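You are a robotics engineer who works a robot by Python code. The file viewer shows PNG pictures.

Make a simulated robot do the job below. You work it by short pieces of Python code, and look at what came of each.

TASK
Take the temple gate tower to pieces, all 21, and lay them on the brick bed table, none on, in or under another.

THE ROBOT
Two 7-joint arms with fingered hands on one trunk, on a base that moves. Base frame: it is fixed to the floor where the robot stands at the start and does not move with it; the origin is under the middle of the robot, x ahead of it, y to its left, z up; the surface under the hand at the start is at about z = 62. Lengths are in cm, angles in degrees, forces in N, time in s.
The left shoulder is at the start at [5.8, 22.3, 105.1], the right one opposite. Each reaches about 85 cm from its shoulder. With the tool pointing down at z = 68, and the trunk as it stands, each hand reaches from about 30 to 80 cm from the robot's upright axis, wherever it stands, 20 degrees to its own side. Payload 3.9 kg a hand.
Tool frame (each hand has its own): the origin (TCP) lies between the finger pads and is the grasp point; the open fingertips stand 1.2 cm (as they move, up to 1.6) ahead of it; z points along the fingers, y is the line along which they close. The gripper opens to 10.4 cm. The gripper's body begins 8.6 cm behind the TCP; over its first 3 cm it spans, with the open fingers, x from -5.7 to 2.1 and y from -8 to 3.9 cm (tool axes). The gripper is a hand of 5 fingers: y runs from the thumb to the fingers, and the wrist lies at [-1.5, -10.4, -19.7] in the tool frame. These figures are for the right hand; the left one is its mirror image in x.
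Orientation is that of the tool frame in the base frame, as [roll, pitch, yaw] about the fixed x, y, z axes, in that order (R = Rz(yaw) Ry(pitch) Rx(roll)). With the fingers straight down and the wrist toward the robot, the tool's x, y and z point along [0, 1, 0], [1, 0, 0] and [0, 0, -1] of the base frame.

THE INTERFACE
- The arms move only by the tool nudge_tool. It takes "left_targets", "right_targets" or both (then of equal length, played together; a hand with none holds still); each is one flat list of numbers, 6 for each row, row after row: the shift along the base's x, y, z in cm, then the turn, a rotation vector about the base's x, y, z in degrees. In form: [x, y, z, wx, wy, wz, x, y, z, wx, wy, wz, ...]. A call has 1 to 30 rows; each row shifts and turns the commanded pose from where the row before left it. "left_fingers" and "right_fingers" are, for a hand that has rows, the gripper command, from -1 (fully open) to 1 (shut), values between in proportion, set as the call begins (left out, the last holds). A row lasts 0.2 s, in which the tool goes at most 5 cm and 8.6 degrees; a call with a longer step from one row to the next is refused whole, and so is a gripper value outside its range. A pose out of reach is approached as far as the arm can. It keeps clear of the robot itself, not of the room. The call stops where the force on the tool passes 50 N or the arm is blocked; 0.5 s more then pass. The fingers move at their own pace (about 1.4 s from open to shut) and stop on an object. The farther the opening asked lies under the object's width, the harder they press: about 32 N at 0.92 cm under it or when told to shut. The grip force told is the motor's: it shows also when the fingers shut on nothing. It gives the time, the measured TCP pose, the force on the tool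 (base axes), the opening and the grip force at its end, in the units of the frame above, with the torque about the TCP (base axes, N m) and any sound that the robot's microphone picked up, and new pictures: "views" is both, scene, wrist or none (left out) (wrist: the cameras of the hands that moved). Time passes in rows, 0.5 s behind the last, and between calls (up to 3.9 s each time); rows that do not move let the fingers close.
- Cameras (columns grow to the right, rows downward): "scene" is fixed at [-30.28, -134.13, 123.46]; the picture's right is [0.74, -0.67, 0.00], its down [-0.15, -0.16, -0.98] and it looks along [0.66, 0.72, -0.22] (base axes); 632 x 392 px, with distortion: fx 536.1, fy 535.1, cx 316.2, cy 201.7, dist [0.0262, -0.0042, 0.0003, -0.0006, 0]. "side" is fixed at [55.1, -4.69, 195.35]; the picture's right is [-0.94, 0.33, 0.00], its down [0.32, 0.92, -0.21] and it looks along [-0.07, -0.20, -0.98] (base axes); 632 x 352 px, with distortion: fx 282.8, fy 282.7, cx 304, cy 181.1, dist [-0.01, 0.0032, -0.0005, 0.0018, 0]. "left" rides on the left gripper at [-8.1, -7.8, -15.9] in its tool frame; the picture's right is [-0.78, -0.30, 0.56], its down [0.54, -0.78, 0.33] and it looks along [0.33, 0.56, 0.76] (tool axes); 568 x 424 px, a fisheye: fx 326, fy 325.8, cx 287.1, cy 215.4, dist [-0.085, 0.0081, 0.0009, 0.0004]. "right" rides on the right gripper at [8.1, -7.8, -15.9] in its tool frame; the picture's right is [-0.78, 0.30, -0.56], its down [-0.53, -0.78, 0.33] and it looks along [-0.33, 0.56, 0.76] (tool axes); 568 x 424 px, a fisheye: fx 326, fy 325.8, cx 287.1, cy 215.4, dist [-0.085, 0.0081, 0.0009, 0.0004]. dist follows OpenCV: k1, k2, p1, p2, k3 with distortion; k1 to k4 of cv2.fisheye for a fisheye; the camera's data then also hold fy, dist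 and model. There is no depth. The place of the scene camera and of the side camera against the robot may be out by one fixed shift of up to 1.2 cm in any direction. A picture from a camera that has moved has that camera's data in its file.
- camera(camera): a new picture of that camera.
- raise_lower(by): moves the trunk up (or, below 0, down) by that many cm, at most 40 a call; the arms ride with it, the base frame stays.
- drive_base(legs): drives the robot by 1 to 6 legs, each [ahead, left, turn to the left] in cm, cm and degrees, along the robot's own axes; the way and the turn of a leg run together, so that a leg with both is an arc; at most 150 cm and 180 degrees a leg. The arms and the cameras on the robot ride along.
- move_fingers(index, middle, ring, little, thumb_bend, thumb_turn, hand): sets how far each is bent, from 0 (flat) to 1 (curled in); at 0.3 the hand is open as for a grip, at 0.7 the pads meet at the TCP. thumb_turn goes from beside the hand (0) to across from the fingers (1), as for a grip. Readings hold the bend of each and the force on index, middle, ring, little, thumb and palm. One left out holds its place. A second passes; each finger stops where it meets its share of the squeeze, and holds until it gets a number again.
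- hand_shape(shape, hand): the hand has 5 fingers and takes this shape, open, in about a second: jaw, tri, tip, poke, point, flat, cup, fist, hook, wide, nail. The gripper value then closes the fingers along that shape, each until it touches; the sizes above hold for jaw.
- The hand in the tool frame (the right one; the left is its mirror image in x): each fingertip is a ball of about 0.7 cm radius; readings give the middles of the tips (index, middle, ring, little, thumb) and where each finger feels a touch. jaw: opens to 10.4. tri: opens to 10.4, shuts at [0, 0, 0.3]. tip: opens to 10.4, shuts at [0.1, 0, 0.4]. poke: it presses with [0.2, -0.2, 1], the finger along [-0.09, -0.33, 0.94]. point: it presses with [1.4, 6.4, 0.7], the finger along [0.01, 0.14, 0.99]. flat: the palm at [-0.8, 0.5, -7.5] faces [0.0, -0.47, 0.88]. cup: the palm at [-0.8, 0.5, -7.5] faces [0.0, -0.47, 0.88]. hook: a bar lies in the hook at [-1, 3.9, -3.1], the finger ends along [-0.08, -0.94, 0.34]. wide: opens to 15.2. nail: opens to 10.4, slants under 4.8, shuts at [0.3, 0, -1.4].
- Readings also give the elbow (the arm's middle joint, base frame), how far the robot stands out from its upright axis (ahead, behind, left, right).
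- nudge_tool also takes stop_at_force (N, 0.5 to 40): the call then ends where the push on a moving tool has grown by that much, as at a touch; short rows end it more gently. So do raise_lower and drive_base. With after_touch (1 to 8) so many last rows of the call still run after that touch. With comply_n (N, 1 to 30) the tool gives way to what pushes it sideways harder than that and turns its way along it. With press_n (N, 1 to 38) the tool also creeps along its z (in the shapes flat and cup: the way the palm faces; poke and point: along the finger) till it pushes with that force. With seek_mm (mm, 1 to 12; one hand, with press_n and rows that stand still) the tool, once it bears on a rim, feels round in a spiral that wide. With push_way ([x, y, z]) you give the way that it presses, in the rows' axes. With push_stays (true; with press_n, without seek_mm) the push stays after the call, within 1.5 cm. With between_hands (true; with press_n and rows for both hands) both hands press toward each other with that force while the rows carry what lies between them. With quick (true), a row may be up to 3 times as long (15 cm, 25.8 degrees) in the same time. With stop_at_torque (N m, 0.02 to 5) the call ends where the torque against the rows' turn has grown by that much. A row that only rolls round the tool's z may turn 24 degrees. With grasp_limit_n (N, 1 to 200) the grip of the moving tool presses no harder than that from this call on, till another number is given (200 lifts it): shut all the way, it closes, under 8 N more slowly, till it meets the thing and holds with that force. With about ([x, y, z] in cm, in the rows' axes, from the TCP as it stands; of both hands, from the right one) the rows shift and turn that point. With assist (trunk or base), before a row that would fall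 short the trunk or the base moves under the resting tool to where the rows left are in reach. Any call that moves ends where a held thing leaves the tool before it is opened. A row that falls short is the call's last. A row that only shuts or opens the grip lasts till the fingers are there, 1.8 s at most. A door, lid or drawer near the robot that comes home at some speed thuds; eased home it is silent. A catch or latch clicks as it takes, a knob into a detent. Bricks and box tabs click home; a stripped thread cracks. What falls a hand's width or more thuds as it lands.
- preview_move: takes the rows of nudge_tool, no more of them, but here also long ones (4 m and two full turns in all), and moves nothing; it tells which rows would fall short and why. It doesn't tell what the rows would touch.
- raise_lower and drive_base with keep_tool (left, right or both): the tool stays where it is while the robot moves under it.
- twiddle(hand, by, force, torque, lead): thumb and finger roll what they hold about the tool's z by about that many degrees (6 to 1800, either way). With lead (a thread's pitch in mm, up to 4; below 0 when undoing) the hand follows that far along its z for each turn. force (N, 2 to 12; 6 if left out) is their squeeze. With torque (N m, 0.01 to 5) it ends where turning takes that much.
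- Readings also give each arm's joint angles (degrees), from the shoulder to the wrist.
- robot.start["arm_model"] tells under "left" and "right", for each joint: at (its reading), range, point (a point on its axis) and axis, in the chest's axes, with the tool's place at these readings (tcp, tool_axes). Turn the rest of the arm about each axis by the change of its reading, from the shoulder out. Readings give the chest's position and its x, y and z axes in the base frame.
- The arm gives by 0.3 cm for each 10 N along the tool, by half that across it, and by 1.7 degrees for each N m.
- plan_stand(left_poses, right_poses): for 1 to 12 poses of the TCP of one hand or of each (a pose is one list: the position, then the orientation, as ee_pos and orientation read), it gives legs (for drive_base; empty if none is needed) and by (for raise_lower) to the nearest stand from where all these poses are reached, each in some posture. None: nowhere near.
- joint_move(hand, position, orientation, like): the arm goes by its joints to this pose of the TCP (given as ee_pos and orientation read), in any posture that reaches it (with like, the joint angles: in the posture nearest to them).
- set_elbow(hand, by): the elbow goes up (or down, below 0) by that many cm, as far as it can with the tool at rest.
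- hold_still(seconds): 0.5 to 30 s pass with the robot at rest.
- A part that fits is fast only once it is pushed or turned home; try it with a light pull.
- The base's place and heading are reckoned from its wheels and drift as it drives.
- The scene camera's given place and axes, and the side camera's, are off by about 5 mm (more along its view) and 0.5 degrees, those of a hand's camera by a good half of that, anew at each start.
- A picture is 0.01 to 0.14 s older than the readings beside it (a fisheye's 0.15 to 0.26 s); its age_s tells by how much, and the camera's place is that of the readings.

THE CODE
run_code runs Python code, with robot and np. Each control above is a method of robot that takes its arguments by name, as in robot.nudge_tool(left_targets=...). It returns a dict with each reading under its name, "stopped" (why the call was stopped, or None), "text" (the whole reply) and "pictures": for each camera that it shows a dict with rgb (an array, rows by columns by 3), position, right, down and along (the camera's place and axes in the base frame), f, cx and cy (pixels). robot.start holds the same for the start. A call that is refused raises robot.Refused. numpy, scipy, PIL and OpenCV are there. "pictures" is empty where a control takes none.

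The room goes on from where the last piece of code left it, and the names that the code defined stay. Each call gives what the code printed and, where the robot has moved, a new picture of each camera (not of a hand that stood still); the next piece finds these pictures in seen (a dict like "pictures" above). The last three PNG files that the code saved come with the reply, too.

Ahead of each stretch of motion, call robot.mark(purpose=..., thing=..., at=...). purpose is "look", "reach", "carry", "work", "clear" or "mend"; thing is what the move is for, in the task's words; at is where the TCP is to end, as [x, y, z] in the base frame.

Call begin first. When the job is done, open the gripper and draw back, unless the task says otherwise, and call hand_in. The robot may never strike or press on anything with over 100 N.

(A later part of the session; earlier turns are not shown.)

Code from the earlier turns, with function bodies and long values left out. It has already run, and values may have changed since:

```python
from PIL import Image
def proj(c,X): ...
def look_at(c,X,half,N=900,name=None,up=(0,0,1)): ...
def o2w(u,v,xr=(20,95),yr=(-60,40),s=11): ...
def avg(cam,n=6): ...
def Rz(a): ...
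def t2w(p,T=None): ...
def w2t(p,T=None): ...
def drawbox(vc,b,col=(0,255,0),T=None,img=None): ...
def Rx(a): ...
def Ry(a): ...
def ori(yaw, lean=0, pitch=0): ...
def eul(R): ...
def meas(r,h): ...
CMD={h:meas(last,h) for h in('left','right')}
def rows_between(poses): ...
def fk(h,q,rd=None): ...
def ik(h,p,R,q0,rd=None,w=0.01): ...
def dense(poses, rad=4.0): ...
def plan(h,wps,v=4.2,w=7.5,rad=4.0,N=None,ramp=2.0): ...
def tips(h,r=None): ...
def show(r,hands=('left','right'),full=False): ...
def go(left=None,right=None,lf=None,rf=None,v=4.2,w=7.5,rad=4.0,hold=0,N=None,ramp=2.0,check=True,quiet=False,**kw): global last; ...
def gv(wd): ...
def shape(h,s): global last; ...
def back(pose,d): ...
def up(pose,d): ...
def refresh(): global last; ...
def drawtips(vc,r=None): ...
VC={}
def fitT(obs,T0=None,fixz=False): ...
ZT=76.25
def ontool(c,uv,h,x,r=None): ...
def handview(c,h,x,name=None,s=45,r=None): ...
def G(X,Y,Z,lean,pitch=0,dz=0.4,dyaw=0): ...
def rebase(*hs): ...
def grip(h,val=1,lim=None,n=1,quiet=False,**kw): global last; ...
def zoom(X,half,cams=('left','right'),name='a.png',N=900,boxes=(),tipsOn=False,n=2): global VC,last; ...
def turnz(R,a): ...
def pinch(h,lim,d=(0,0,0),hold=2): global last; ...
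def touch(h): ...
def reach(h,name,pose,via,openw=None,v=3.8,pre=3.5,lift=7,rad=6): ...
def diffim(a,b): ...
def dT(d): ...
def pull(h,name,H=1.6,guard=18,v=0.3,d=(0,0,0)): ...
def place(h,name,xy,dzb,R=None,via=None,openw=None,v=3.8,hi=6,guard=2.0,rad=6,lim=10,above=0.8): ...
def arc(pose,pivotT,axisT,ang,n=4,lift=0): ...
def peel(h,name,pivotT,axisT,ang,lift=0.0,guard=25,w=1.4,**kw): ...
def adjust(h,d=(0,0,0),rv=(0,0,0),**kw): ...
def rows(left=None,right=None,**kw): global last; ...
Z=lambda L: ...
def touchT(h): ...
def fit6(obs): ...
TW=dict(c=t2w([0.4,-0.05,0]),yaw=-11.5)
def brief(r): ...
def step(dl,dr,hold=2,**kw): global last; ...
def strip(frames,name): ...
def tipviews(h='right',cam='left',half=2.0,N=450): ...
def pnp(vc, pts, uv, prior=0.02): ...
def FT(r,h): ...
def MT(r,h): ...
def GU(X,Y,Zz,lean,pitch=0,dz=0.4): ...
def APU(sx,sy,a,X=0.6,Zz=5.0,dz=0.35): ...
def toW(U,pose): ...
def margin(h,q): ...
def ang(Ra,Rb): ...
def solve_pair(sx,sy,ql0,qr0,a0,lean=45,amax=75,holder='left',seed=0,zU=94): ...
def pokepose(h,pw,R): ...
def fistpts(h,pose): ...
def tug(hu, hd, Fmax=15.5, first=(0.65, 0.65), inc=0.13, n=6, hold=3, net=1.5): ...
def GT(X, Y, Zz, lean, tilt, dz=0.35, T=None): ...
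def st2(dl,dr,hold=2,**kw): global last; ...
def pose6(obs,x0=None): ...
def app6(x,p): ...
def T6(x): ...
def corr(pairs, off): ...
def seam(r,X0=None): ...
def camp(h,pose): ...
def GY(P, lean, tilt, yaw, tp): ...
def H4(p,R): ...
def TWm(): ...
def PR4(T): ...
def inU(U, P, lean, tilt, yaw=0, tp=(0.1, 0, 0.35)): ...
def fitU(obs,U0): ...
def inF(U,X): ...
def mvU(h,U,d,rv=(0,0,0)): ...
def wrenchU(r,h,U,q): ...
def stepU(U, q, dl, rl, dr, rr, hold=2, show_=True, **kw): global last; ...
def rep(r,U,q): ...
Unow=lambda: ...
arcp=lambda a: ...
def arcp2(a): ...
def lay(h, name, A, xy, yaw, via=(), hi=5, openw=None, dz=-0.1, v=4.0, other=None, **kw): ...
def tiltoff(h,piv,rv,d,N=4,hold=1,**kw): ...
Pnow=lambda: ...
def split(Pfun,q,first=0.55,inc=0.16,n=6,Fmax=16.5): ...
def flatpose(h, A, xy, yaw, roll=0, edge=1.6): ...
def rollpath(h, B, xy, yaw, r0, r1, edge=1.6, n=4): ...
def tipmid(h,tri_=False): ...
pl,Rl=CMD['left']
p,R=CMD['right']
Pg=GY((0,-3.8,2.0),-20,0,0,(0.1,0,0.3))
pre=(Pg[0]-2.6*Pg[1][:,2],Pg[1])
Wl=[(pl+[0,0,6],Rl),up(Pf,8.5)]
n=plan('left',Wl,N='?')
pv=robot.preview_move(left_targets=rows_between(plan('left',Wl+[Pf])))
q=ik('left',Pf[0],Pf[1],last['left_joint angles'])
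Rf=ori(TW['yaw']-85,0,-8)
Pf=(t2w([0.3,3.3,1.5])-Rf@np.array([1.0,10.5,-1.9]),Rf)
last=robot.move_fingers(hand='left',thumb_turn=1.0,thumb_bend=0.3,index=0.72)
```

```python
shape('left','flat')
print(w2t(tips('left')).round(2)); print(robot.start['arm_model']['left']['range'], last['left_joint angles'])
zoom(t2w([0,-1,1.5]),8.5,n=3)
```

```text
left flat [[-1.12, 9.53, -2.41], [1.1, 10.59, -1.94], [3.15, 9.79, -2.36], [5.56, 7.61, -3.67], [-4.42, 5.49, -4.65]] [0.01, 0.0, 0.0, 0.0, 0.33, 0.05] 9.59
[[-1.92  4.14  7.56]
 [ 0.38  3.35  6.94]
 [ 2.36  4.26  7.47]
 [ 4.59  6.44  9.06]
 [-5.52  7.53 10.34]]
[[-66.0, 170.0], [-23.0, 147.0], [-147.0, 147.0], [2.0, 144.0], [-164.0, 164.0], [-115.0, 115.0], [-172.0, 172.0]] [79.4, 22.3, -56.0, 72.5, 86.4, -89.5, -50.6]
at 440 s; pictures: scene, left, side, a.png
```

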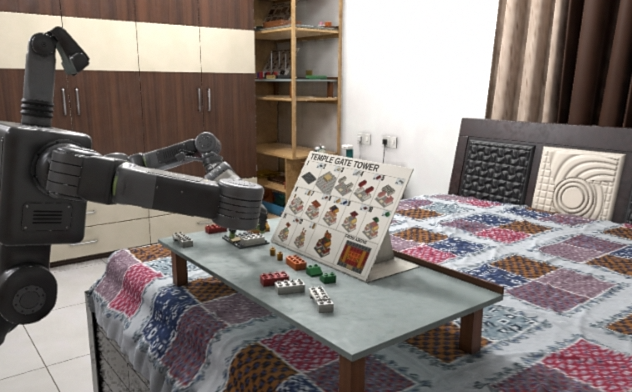

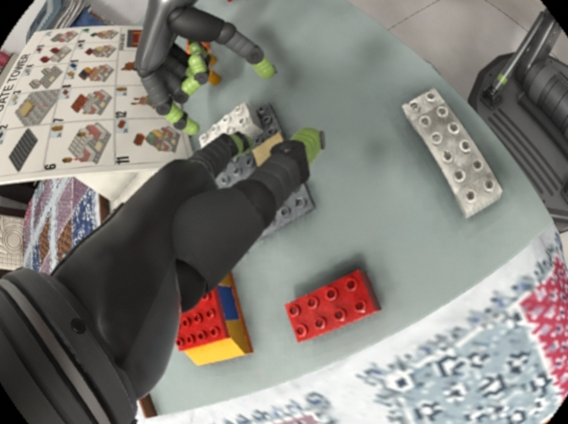

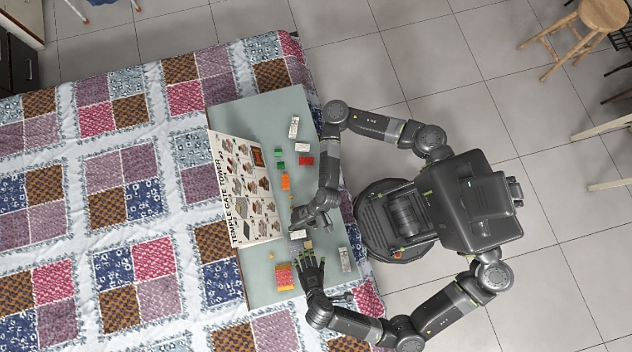

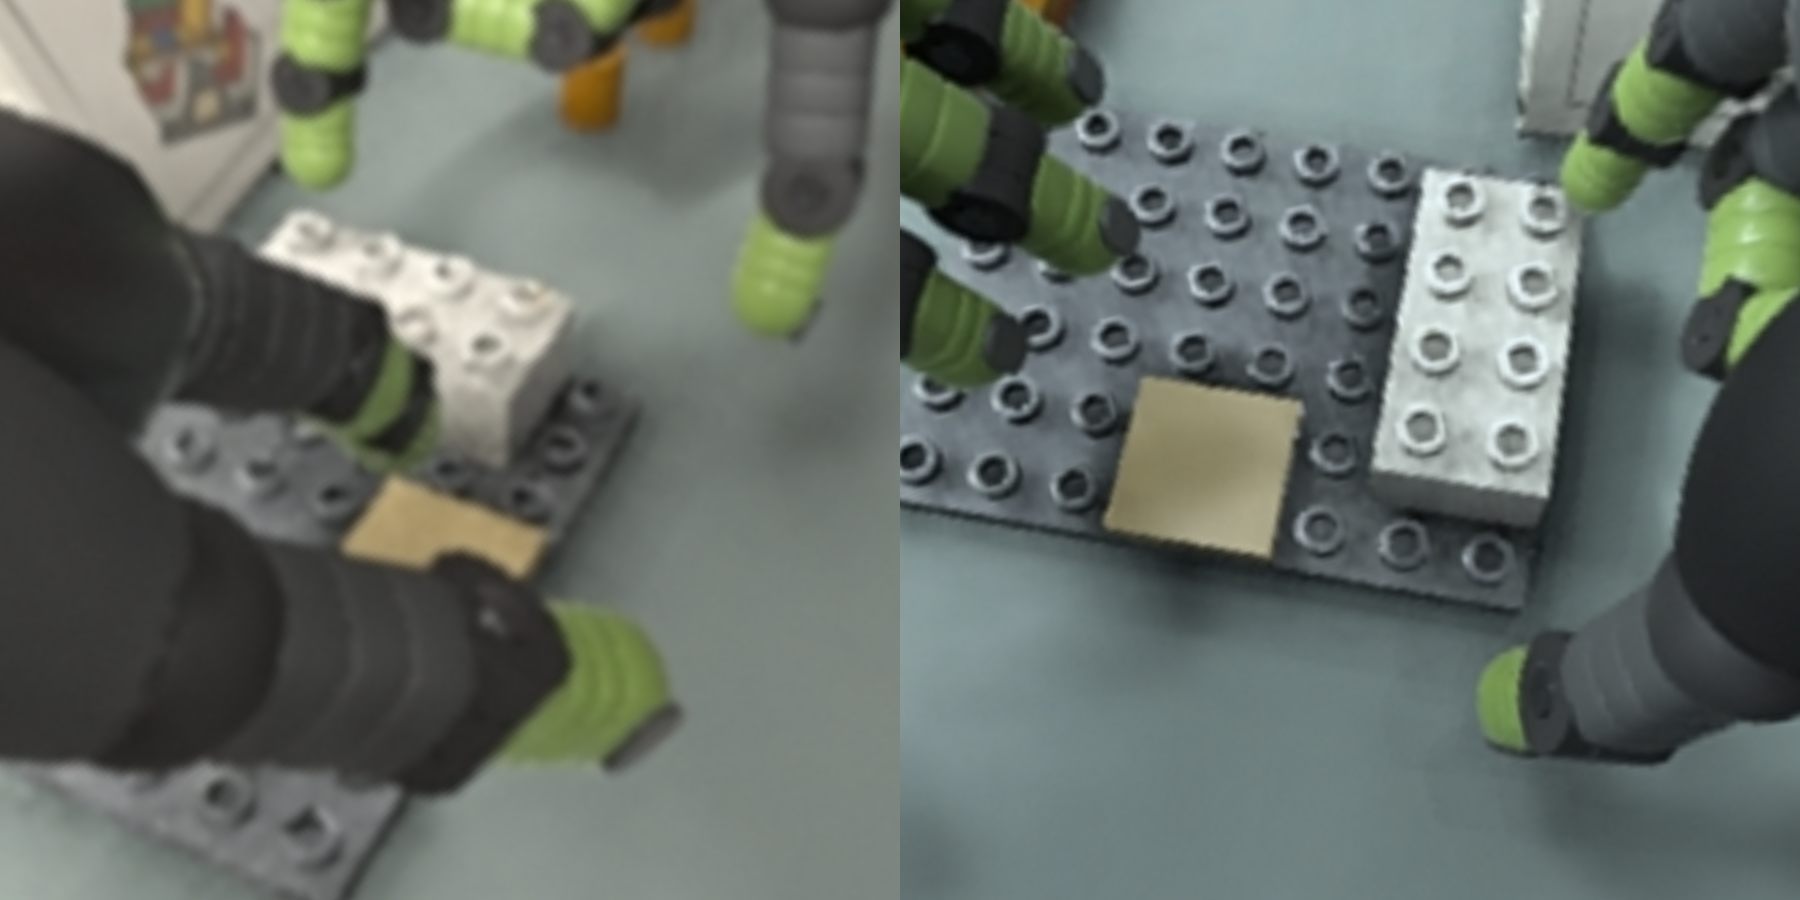

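```python
L,Rr_=VC['left'],VC['right']
obs=[(L,(-1.6,-1.6,1.28),(392,477)),(L,(-4.8,-1.6,1.28),(548,538)),(L,(-1.6,1.6,1.28),(343,548)),(L,(-3.2,-6.4,2.56),(574,300)),(L,(-3.2,-3.2,.64),(503,465)),(L,(-4.8,-6.4,.64),(638,396)),
(Rr_,(-1.6,1.6,1.28),(242,378)),(Rr_,(-1.6,-1.6,1.28),(402,402)),(Rr_,(-4.8,-1.6,1.28),(371,557)),(Rr_,(-4.8,1.6,1.28),(204,527)),(Rr_,(3.2,-3.2,2.56),(524,170)),(Rr_,(-3.2,-3.2,2.56),(472,469)),(Rr_,(-3.2,-6.4,2.56),(647,497)),(Rr_,(-4.8,-6.4,.64),(621,607))]
U=fitU(obs,TWm()); UL=fitU(obs[:6],TWm()); UR=fitU(obs[6:],TWm())
```

```text
d [ 2.17  1.89  0.68  6.07 -0.7   3.32] rms 10.3
  d [ 3.06 -0.06 -1.15  1.22 -7.07  2.5 ] rms 10.6
  d [ 2.54  1.79 -0.22  0.66 -0.09  1.44] rms 0.9
at 440 s; pictures: none, as the robot has not moved
```

```python
for c,p_,uv in obs[:6]: print(p_,uv,proj(c,(UR@np.r_[p_,1])[:3])[0].round())
print(last['left_ee_pos'],L['position'],camp('left',meas(last,'left')))
```

```text
(-1.6, -1.6, 1.28) (392, 477) [375. 488.]
(-4.8, -1.6, 1.28) (548, 538) [530. 543.]
(-1.6, 1.6, 1.28) (343, 548) [290. 603.]
(-3.2, -6.4, 2.56) (574, 300) [558. 315.]
(-3.2, -3.2, 0.64) (503, 465) [487. 485.]
(-4.8, -6.4, 0.64) (638, 396) [625. 410.]
[56.67, 8.28, 82.73] [48.92 14.41 99.5 ] [49.07 14.45 99.57]
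at 440 s; pictures: none, as the robot has not moved
```

```python
U=fitU(obs[:2]+obs[3:],TWm())
def setTW(U):
    TW['c']=np.r_[U[:2,3],ZT]; TW['yaw']=float(np.degrees(np.arctan2(U[1,0],U[0,0])))
setTW(U); print(TW)
# holder: middle pad in the pocket at (0,1.6..3.2)
Rf=ori(TW['yaw']-85,0,-3)
tm=np.array(last['left_fingertips'][1])
Pf=(t2w([0.4,2.7,1.45])-Rf@tm,Rf)
print((w2t(np.array(last['left_fingertips'])@Rf.T+Pf[0])).round(2))
Pg=GY((0,-3.85,1.95),-20,0,0,(0.1,0,0.3)); print(Pg[0], Pg[0]+Pg[1]@np.array([0,7.4,-3]))
```

```text
d [ 2.37  1.68  0.07 -1.22  0.11  0.84] rms 3.9
{'c': array([58.59, -4.51, 76.25]), 'yaw': -8.75916564198884}
[[-1.9   3.54  1.97]
 [ 0.4   2.7   1.45]
 [ 2.37  3.65  1.91]
 [ 4.59  5.96  3.33]
 [-5.53  7.15  4.42]]
[57.98 -8.51 78.45] [ 65.13 -10.65  81.27]
at 440 s; pictures: none, as the robot has not moved
```

```python
s=avg('side',3); c=avg('scene',3)
vs=look_at(s,[68,-12,86],22,900,up=(1,0,0)); vc=look_at(c,[68,-12,88],20,900)
Image.fromarray(np.hstack([vs['rgb'],vc['rgb']])).save('o.png')
```

```text
at 440 s; pictures: o.png
```

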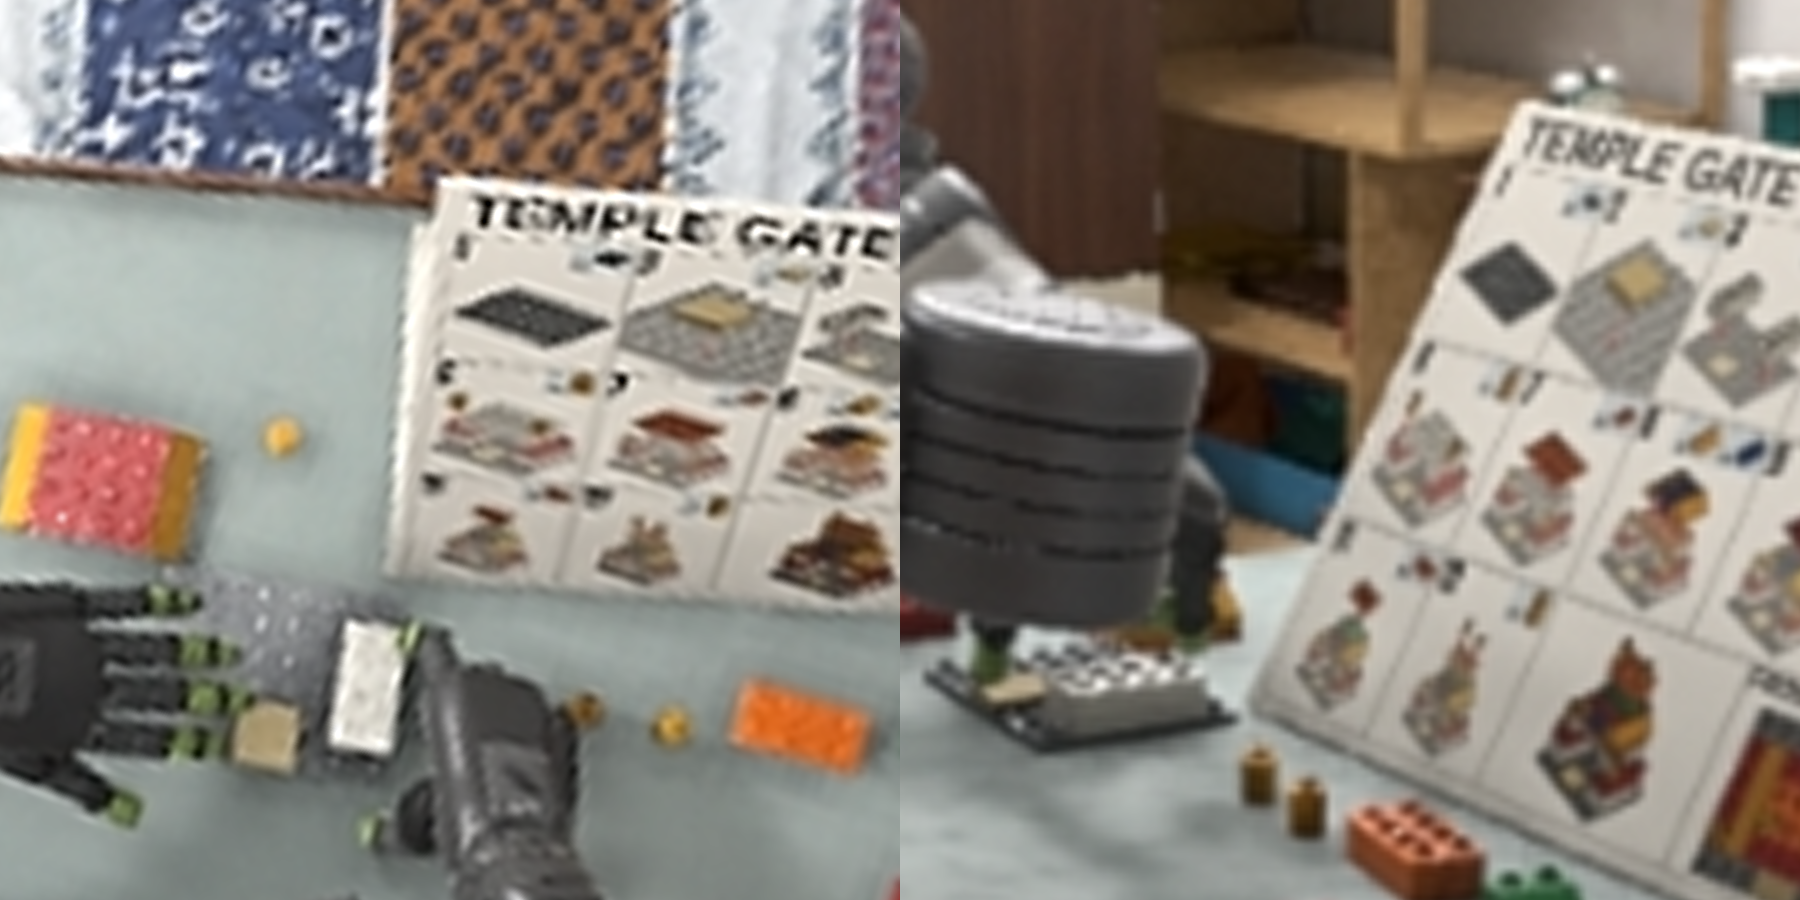

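```python
Pg=GY((0,-3.8,2.05),-20,0,0,(0.1,0,0.3))
robot.mark(purpose='reach',thing='right white brick',at=Pg[0].tolist())
r=go(left=[up(Pf,3.0),up(Pf,0.0)],right=[(Pg[0]-2.6*Pg[1][:,2],Pg[1]),Pg],rf=gv(7.9),rad=1.5,v=2.0,N=7,hold=1)
print(w2t(tips('right'))[[0,4]].round(2),w2t(tips('left')).round(2),FT(r,'left'),MT(r,'left'))
zoom(t2w([0,-1,1.5]),8,n=3)
```

```text
L p [58.95  8.84 76.31] T [-1.68 13.25  0.06] err [-0.05  0.02 -0.01] [-0.6  0.2 -0. ] F [0.3, 0.2, 2.3] M [-0.18, -0.01, 0.02] w 0.0 g 0.1 ff [0.0, 1.9, 0.0, 0.1, 0.0, 0.0]
R p [58.03 -8.55 78.5 ] T [ 0.06 -4.08  2.25] err [ 0.05 -0.09 -0.05] [-0.1 -0.1  0.2] F [0.3, 0.1, 0.1] M [-0.01, 0.01, 0.01] w 7.82 g 0.1 ff [0.0, 0.0, 0.0, 0.0, 0.1, 0.0]
[[ 4.81 -3.94  1.87]
 [-4.67 -4.03  1.96]] [[-1.95  3.56  2.04]
 [ 0.34  2.65  1.81]
 [ 2.32  3.68  2.  ]
 [ 4.54  6.    3.39]
 [-5.34  7.17  4.54]] [0.27 0.24 2.3 ] [-17.64  -3.73   2.  ]
at 443 s; pictures: scene, right, left, side, a.png
```

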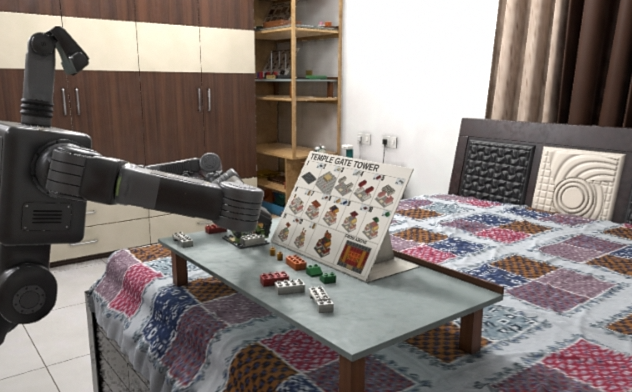

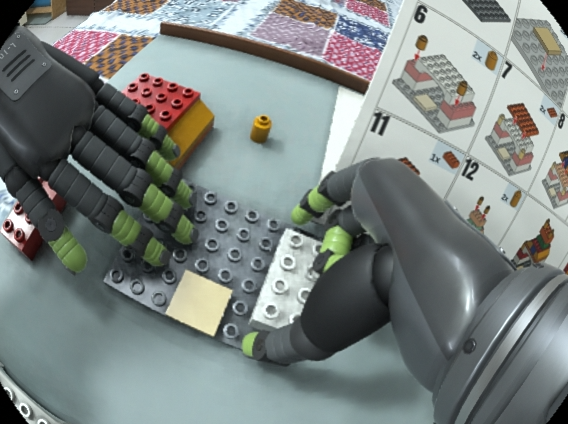

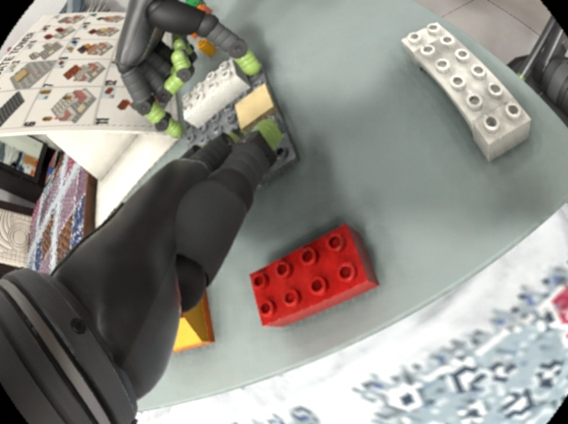

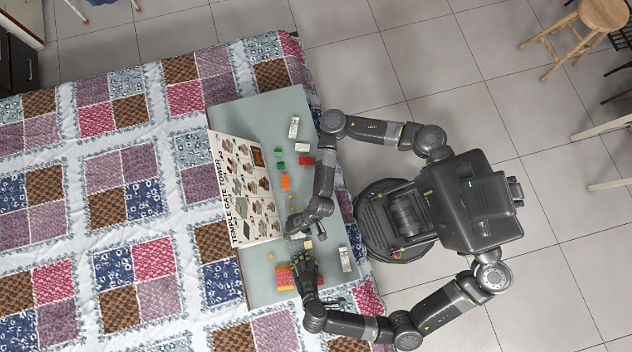

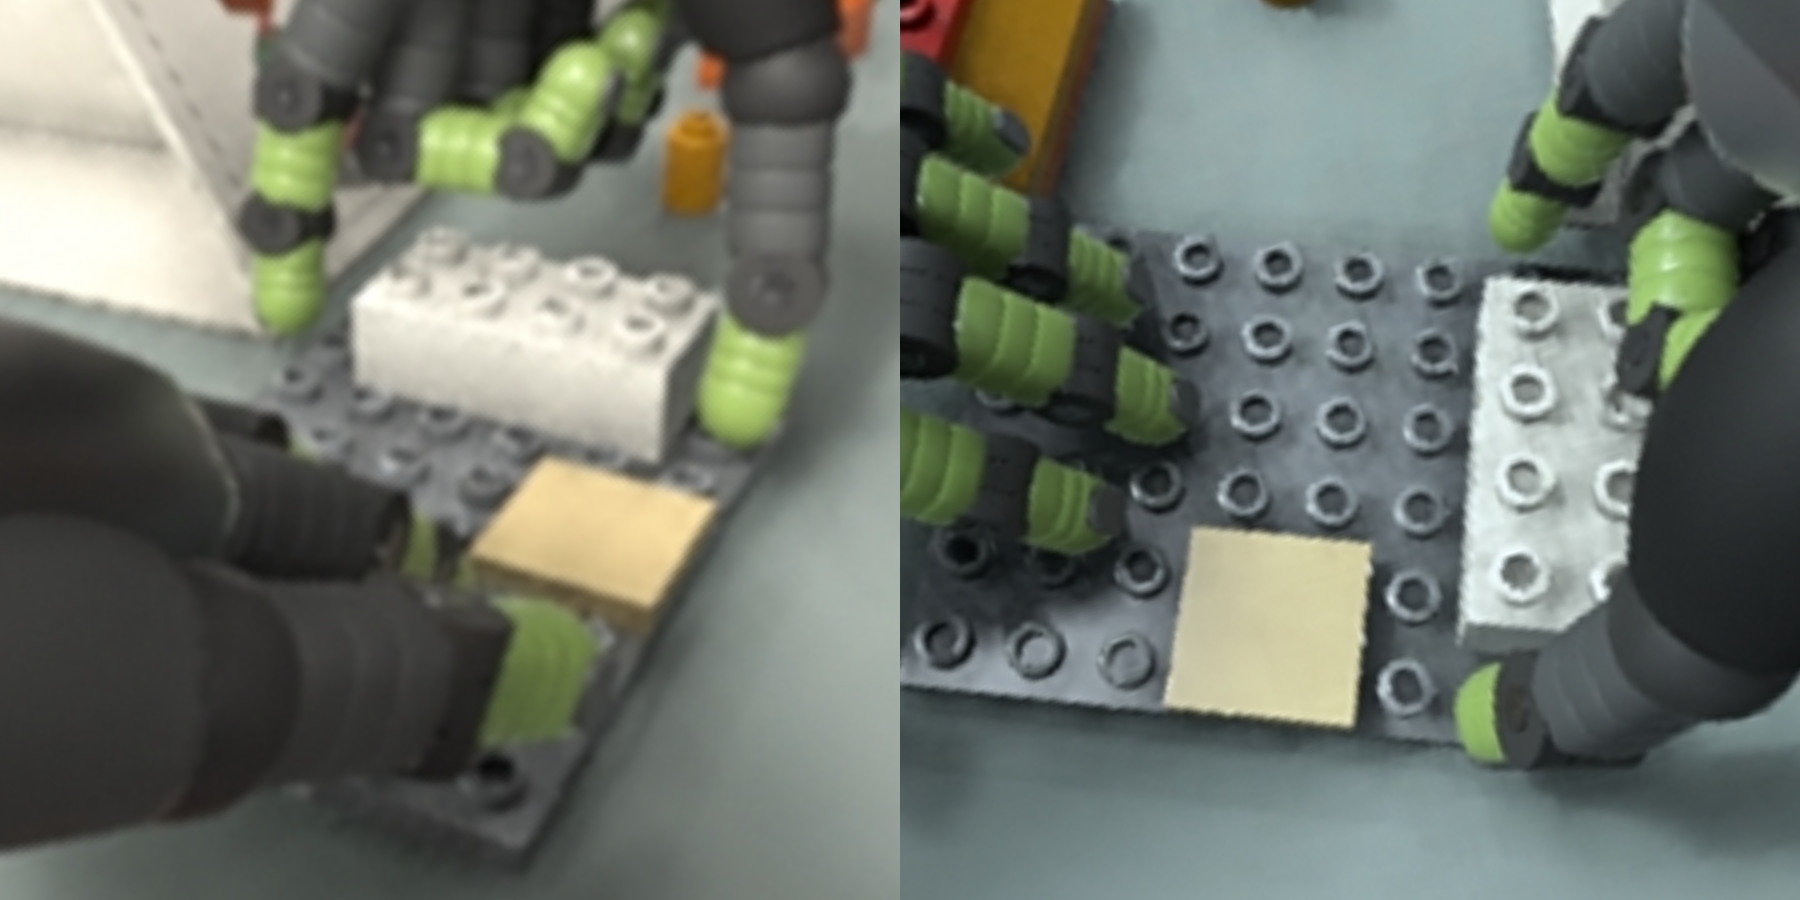

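```python
robot.mark(purpose='work',thing='right white brick',at=(CMD['right'][0]+[0,0,1.5]).tolist())
r=go(left=[up(CMD['left'],-1.5)],right=[(CMD['right'][0]+dT([-0.1,0.18,0.08]),CMD['right'][1])],rf=1.0,N=4,hold=3,quiet=True)
print(w2t(tips('right'))[[0,4]].round(2),w2t(tips('left')).round(2),FT(r,'left'),MT(r,'left'),r['left_finger forces'],r['left_bend'])
print(FT(r,'right'),r['right_finger forces'],r['right_grip_width'],touchT('right'))
zoom(t2w([0,-1,1.5]),8,n=2)
```

```text
[[ 3.43 -3.89  2.19]
 [-3.96 -3.94  2.21]] [[-2.25  3.44  1.94]
 [ 0.11  2.56  1.63]
 [ 2.26  3.88  1.8 ]
 [ 4.35  6.1   3.16]
 [-5.48  7.31  4.07]] [-1.21  3.69 13.83] [-154.94  -31.97   -7.  ] [0.0, 13.6, 0.7, 0.1, 0.0, 0.0] [0.0, 0.0, 0.01, 0.0, 0.7, 0.0]
[ 0.91 -0.21  1.63] [11.9, 0.0, 0.0, 0.1, 12.1, 0.0] 5.81 [array([ 2.93, -3.84,  2.21]), None, None, None, array([-3.42, -3.9 ,  2.1 ])]
at 444 s; pictures: scene, right, left, side, a.png
```

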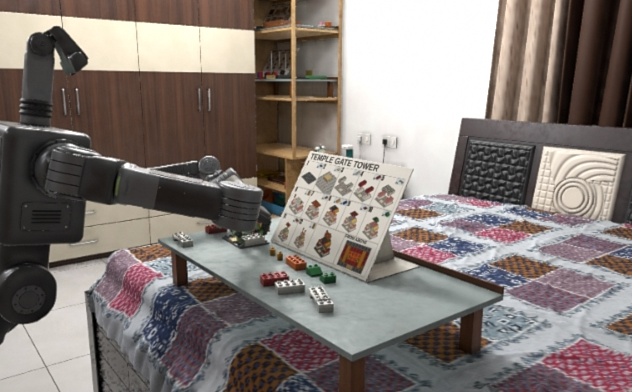

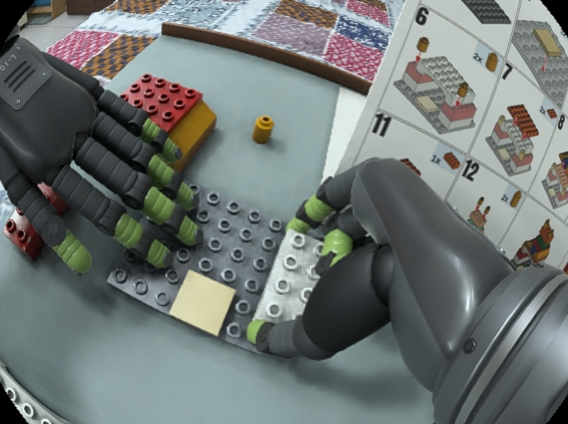

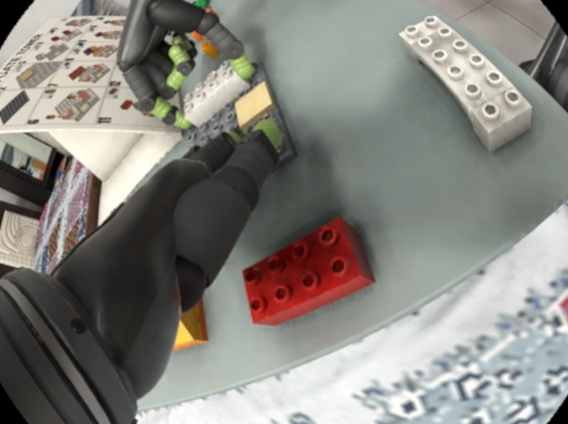

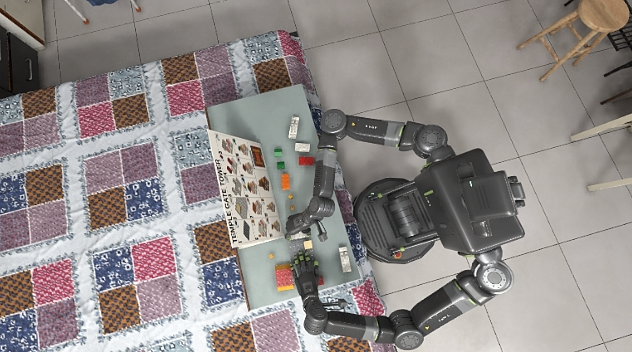

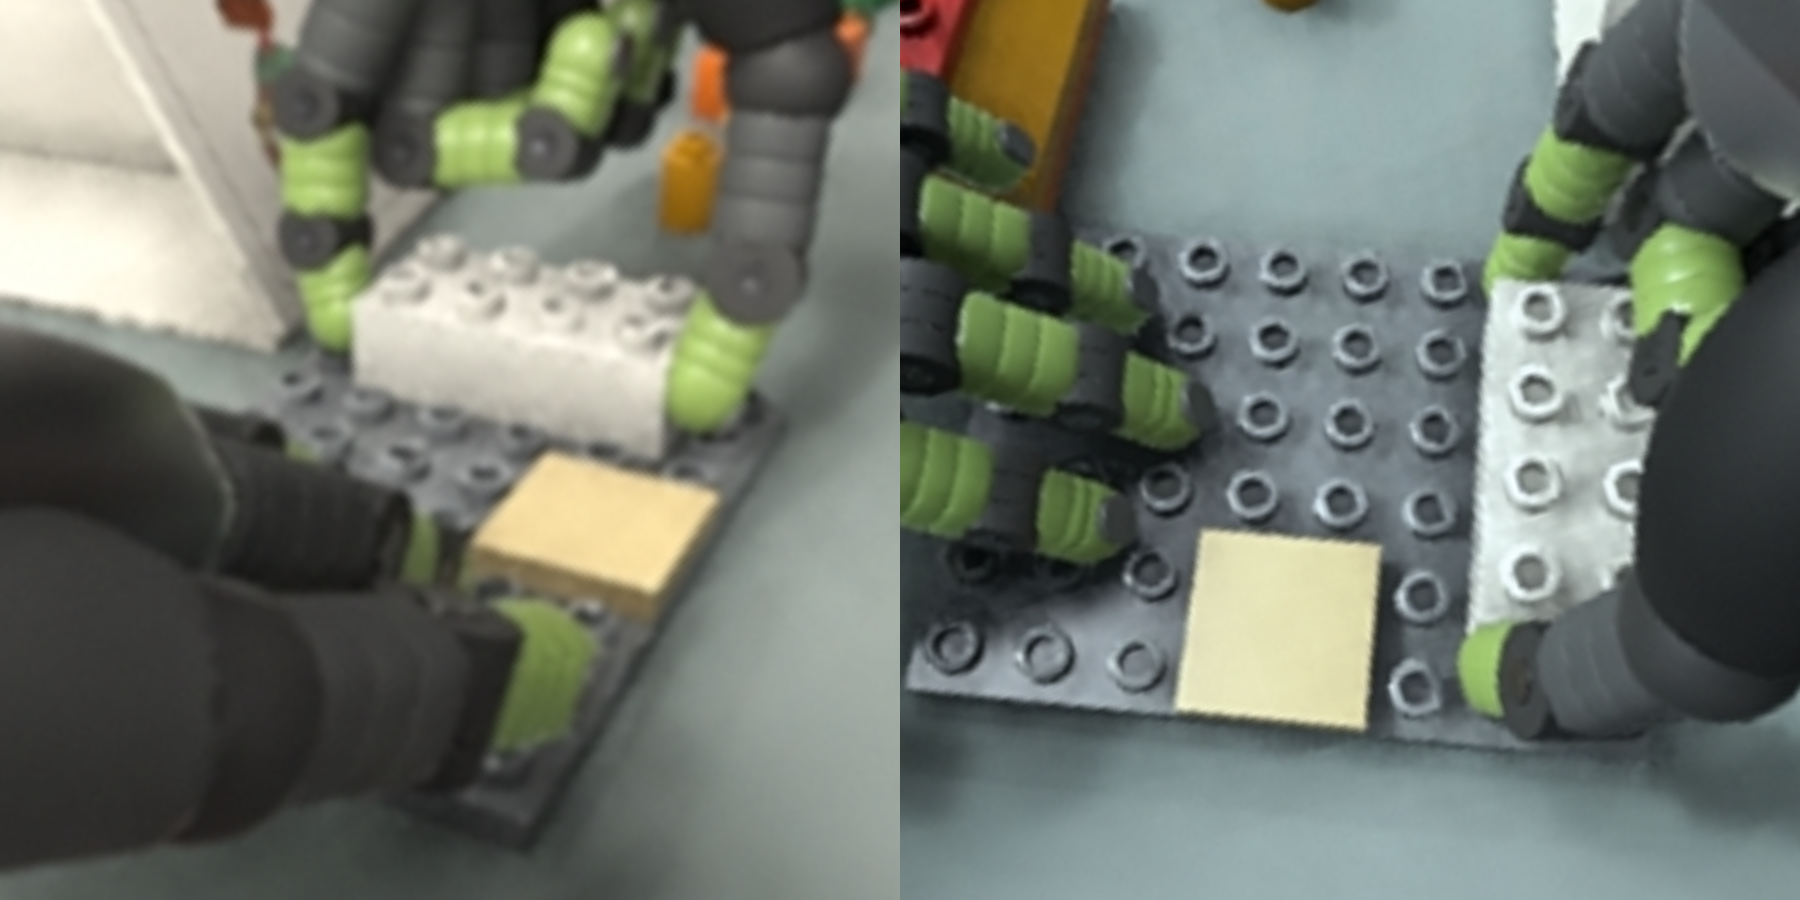

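```python
r=st2((0,0.15,-1.45),(-0.1,0,0),hold=2)
print(r['right_grip_width'],touchT('right'))
r=st2((0,0,0),(0,-0.25,0.42),hold=1)
print(r['right_grip_width'],touchT('right'))
```

```text
t 445.6   | L F [-2.9  6.  24.6] M [-277.  -60.  -16.] ff [1.5, 19.9, 3.9, 0.0, 0.1] | R F [ 2.6 -0.7  0.6] M [ 0.  0. -2.] ff 22.9 20.8
      Li [-2.01  3.49  1.51] Lm [0.27 2.45 1.57] Lt [-5.37  7.46  3.37] Ri [ 3.36 -3.85  2.11] Rt [-3.8  -3.82  2.18]
5.48 [array([ 2.94, -3.76,  2.07]), None, None, None, array([-3.45, -3.84,  2.12])]
t 446.6   | L F [-2.6  2.2 26.2] M [-288.  -60.  -17.] ff [1.6, 22.3, 3.8, 0.1, 0.0] | R F [ 1.8 -3.4 -8.3] M [  0.  11. -62.] ff 27.9 25.7
      Li [-1.88  3.36  1.62] Lm [0.34 2.24 1.62] Lt [-5.27  7.26  3.64] Ri [ 3.14 -3.81  2.35] Rt [-3.95 -4.07  2.32]
5.25 [array([ 2.85, -3.69,  2.39]), None, None, None, array([-3.54, -4.14,  2.32])]
at 447 s; pictures: scene, right, left, side
```

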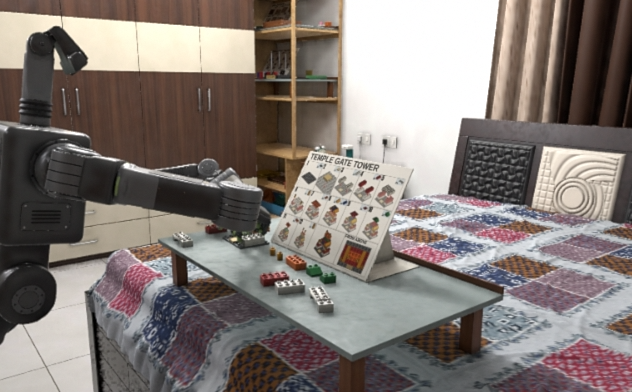

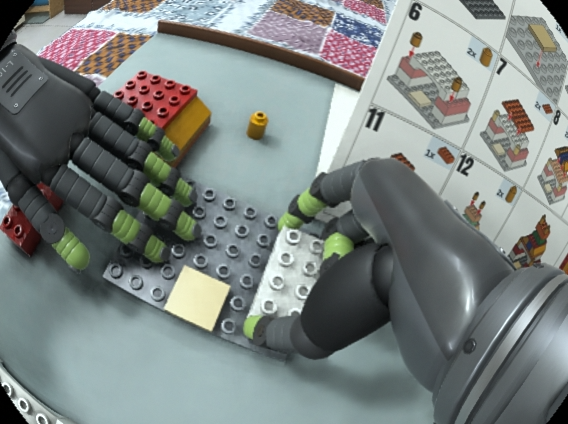

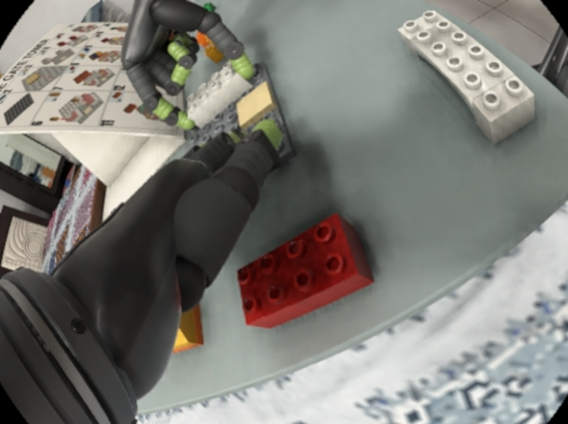

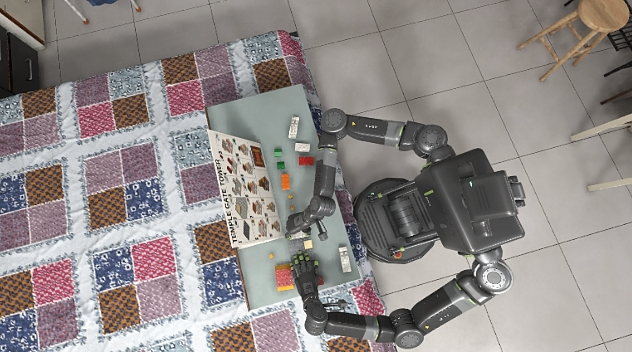

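```python
print(last['text'])
zoom(t2w([0,-4,2]),6,n=3)
s=avg('side',3); c=avg('scene',3)
Image.fromarray(np.hstack([look_at(s,[60,-10,78],15,900,up=(1,0,0))['rgb'],look_at(c,[60,-10,80],12,900)['rgb']])).save('o.png')
```

```text
t: 446.6
left_ee_pos: [59.07, 8.47, 75.0]
left_orientation: [177.0, -1.1, -4.1]
left_wrist_force: [-2.2, 2.6, 26.2]
left_moment: [-2.94, -0.15, -0.17]
left_grip_width: 9.59
left_gripper_force: 0.1
left_shape: flat
left_bend: [0.01, 0.0, 0.0, 0.0, 0.7, 0.0]
left_finger forces: [1.6, 22.3, 3.8, 0.1, 0.0, 0.0]
left_fingertips: [[-1.09, 9.62, -2.39], [1.03, 10.91, -2.28], [3.39, 9.78, -2.41], [5.56, 7.61, -3.67], [-4.12, 5.57, -4.68]]
left_touch: [[-1.41, 9.31, -1.99], [0.98, 10.93, -1.9], [3.24, 9.71, -1.95], -, -]
left_joint angles: [71.1, 21.2, -53.0, 60.8, 90.4, -79.6, -67.1]
left_elbow: [33.6, 32.79, 91.53]
right_ee_pos: [57.66, -8.85, 78.79]
right_orientation: [-180.0, -19.5, 81.2]
right_wrist_force: [1.3, -3.6, -8.3]
right_moment: [0.02, 0.11, -0.62]
right_grip_width: 5.25
right_gripper_force: 31.8
right_shape: tip
right_bend: [0.49, 1.0, 1.0, 1.0, 0.52, 0.99]
right_finger forces: [27.9, 0.0, 0.0, 0.1, 25.7, 0.1]
right_fingertips: [[0.52, 3.4, 0.39], [-0.91, -0.29, -5.83], [-2.48, -0.54, -6.39], [-3.74, -0.61, -6.85], [0.26, -3.69, 0.33]]
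right_touch: [[0.65, 3.11, 0.39], -, -, -, [0.2, -3.28, 0.3]]
right_joint angles: [83.3, 39.4, -84.4, 104.4, -137.3, 63.5, -91.3]
right_elbow: [31.49, -41.52, 97.99]
left joints allow a turn about the tool's z of: [40.0, -150.0]
right joints allow a turn about the tool's z of: [300.0, -40.0]
trunk travel left (down, up): [-17.6, 21.5]
robot x, y, heading: [-0.1, -0.04, -0.1]
stands out: [66.0, 42.4, 40.7, 48.2]
chest position: [1.92, 0.09, 105.82]
chest axes: [[0.9864, -0.0004, -0.1645], [0.0003, 1.0, -0.0004], [0.1645, 0.0004, 0.9864]]
at 447 s; pictures: a.png, o.png
```

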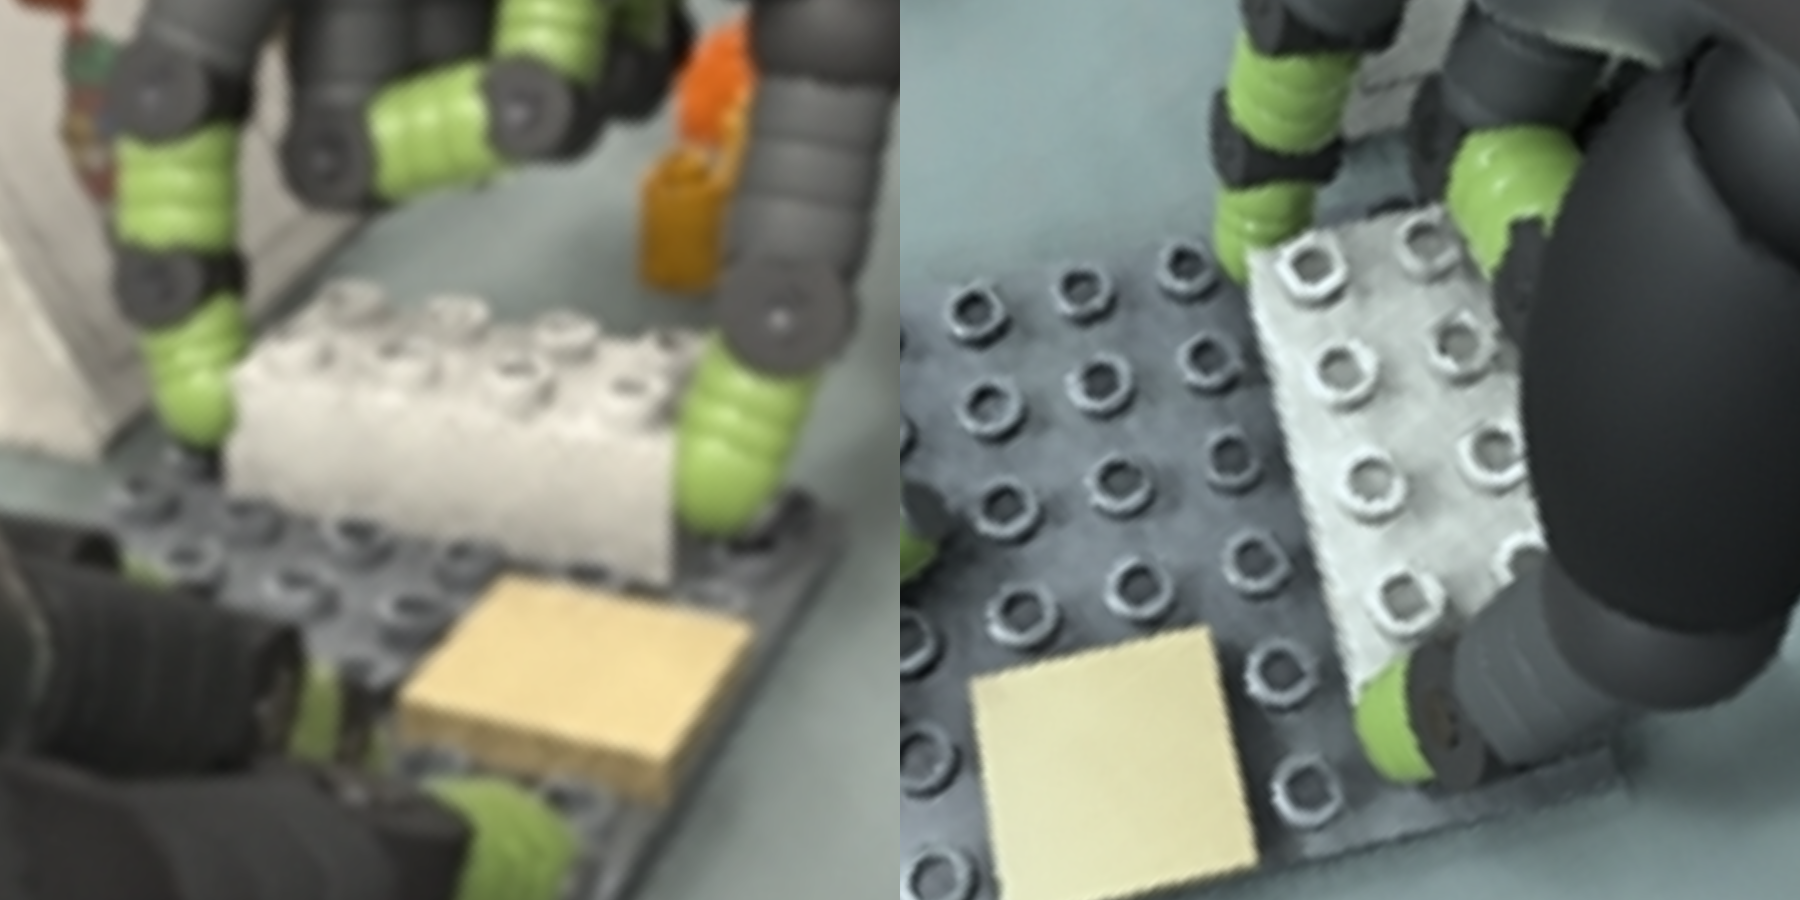

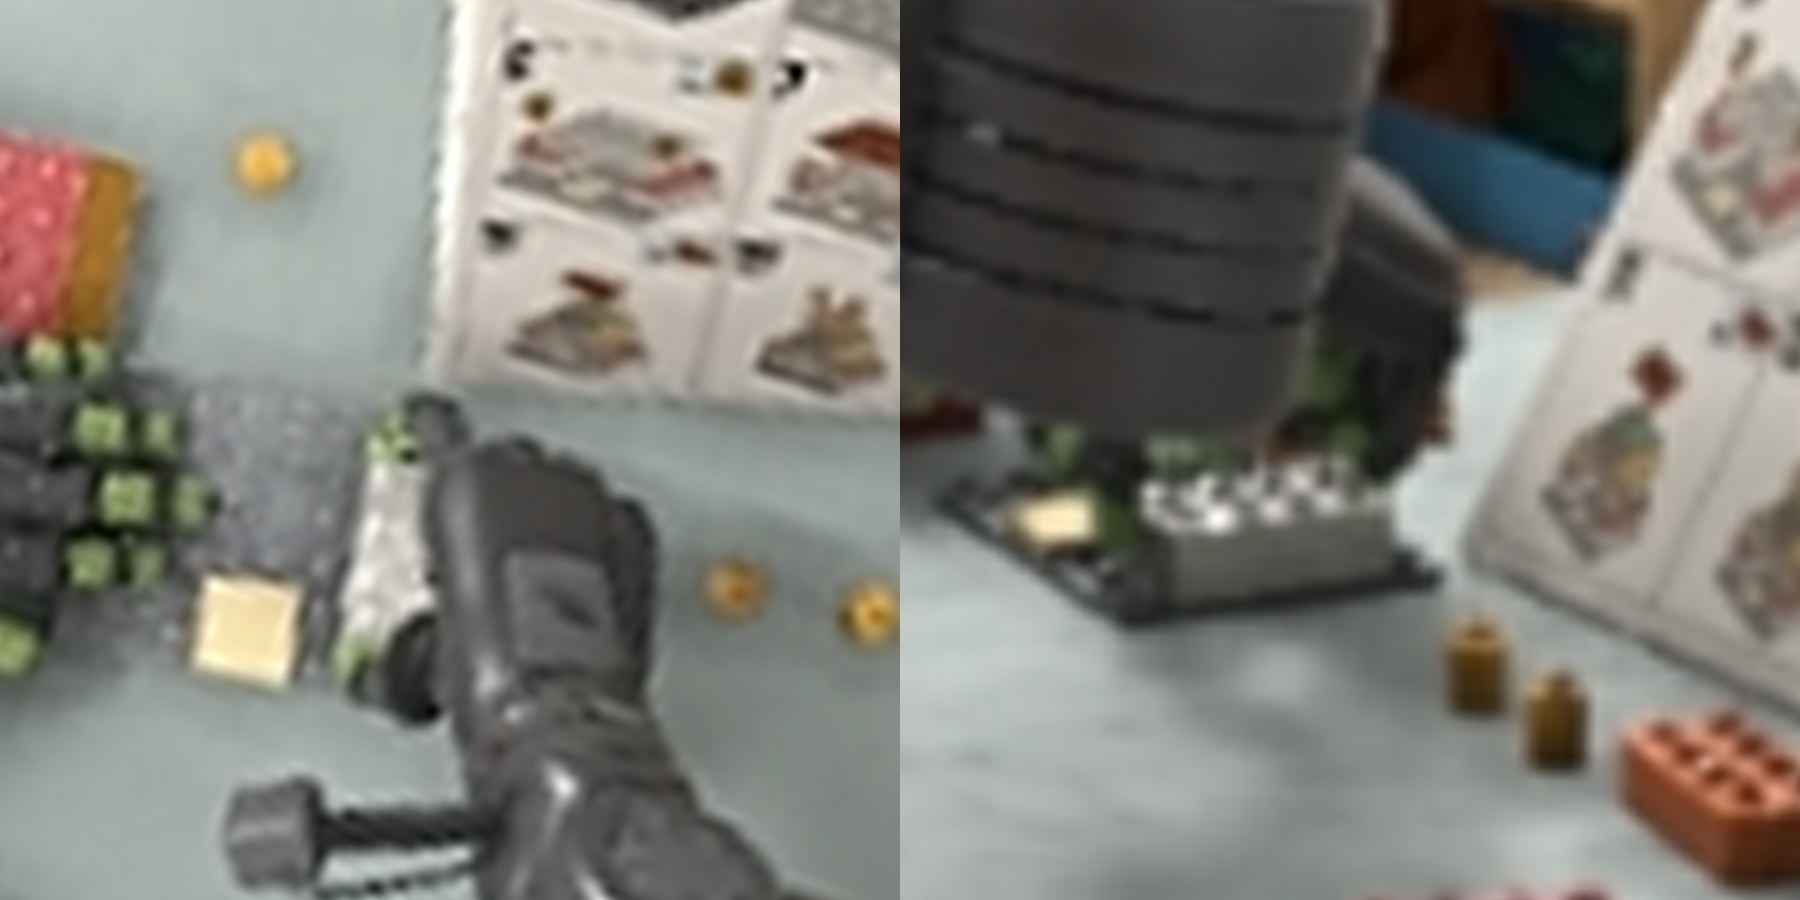

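```python
r=st2((0,0,0),(0,-0.2,0.1,0,0,-2.0),hold=1)
print(r['right_grip_width'],touchT('right'),r['right_fingertips'][0],r['right_fingertips'][4])
```

```text
t 447.5 pop  | L F [-2.  -0.5 27. ] M [-281.  -62.  -27.] ff [0.6, 23.8, 3.0, 0.0, 0.0] | R F [ 0.9  5.  -9.6] M [0. 4. 7.] ff 30.4 29.0
      Li [-2.11  3.41  1.8 ] Lm [0.34 2.28 1.69] Lt [-5.33  7.17  3.73] Ri [ 3.17 -3.88  2.29] Rt [-3.94 -3.96  2.25]
4.95 [array([ 2.84, -4.1 ,  2.23]), None, None, None, array([-3.58, -4.03,  2.26])] [0.26, 3.49, 0.38] [-0.09, -3.61, 0.3]
at 447 s; pictures: scene, side
```

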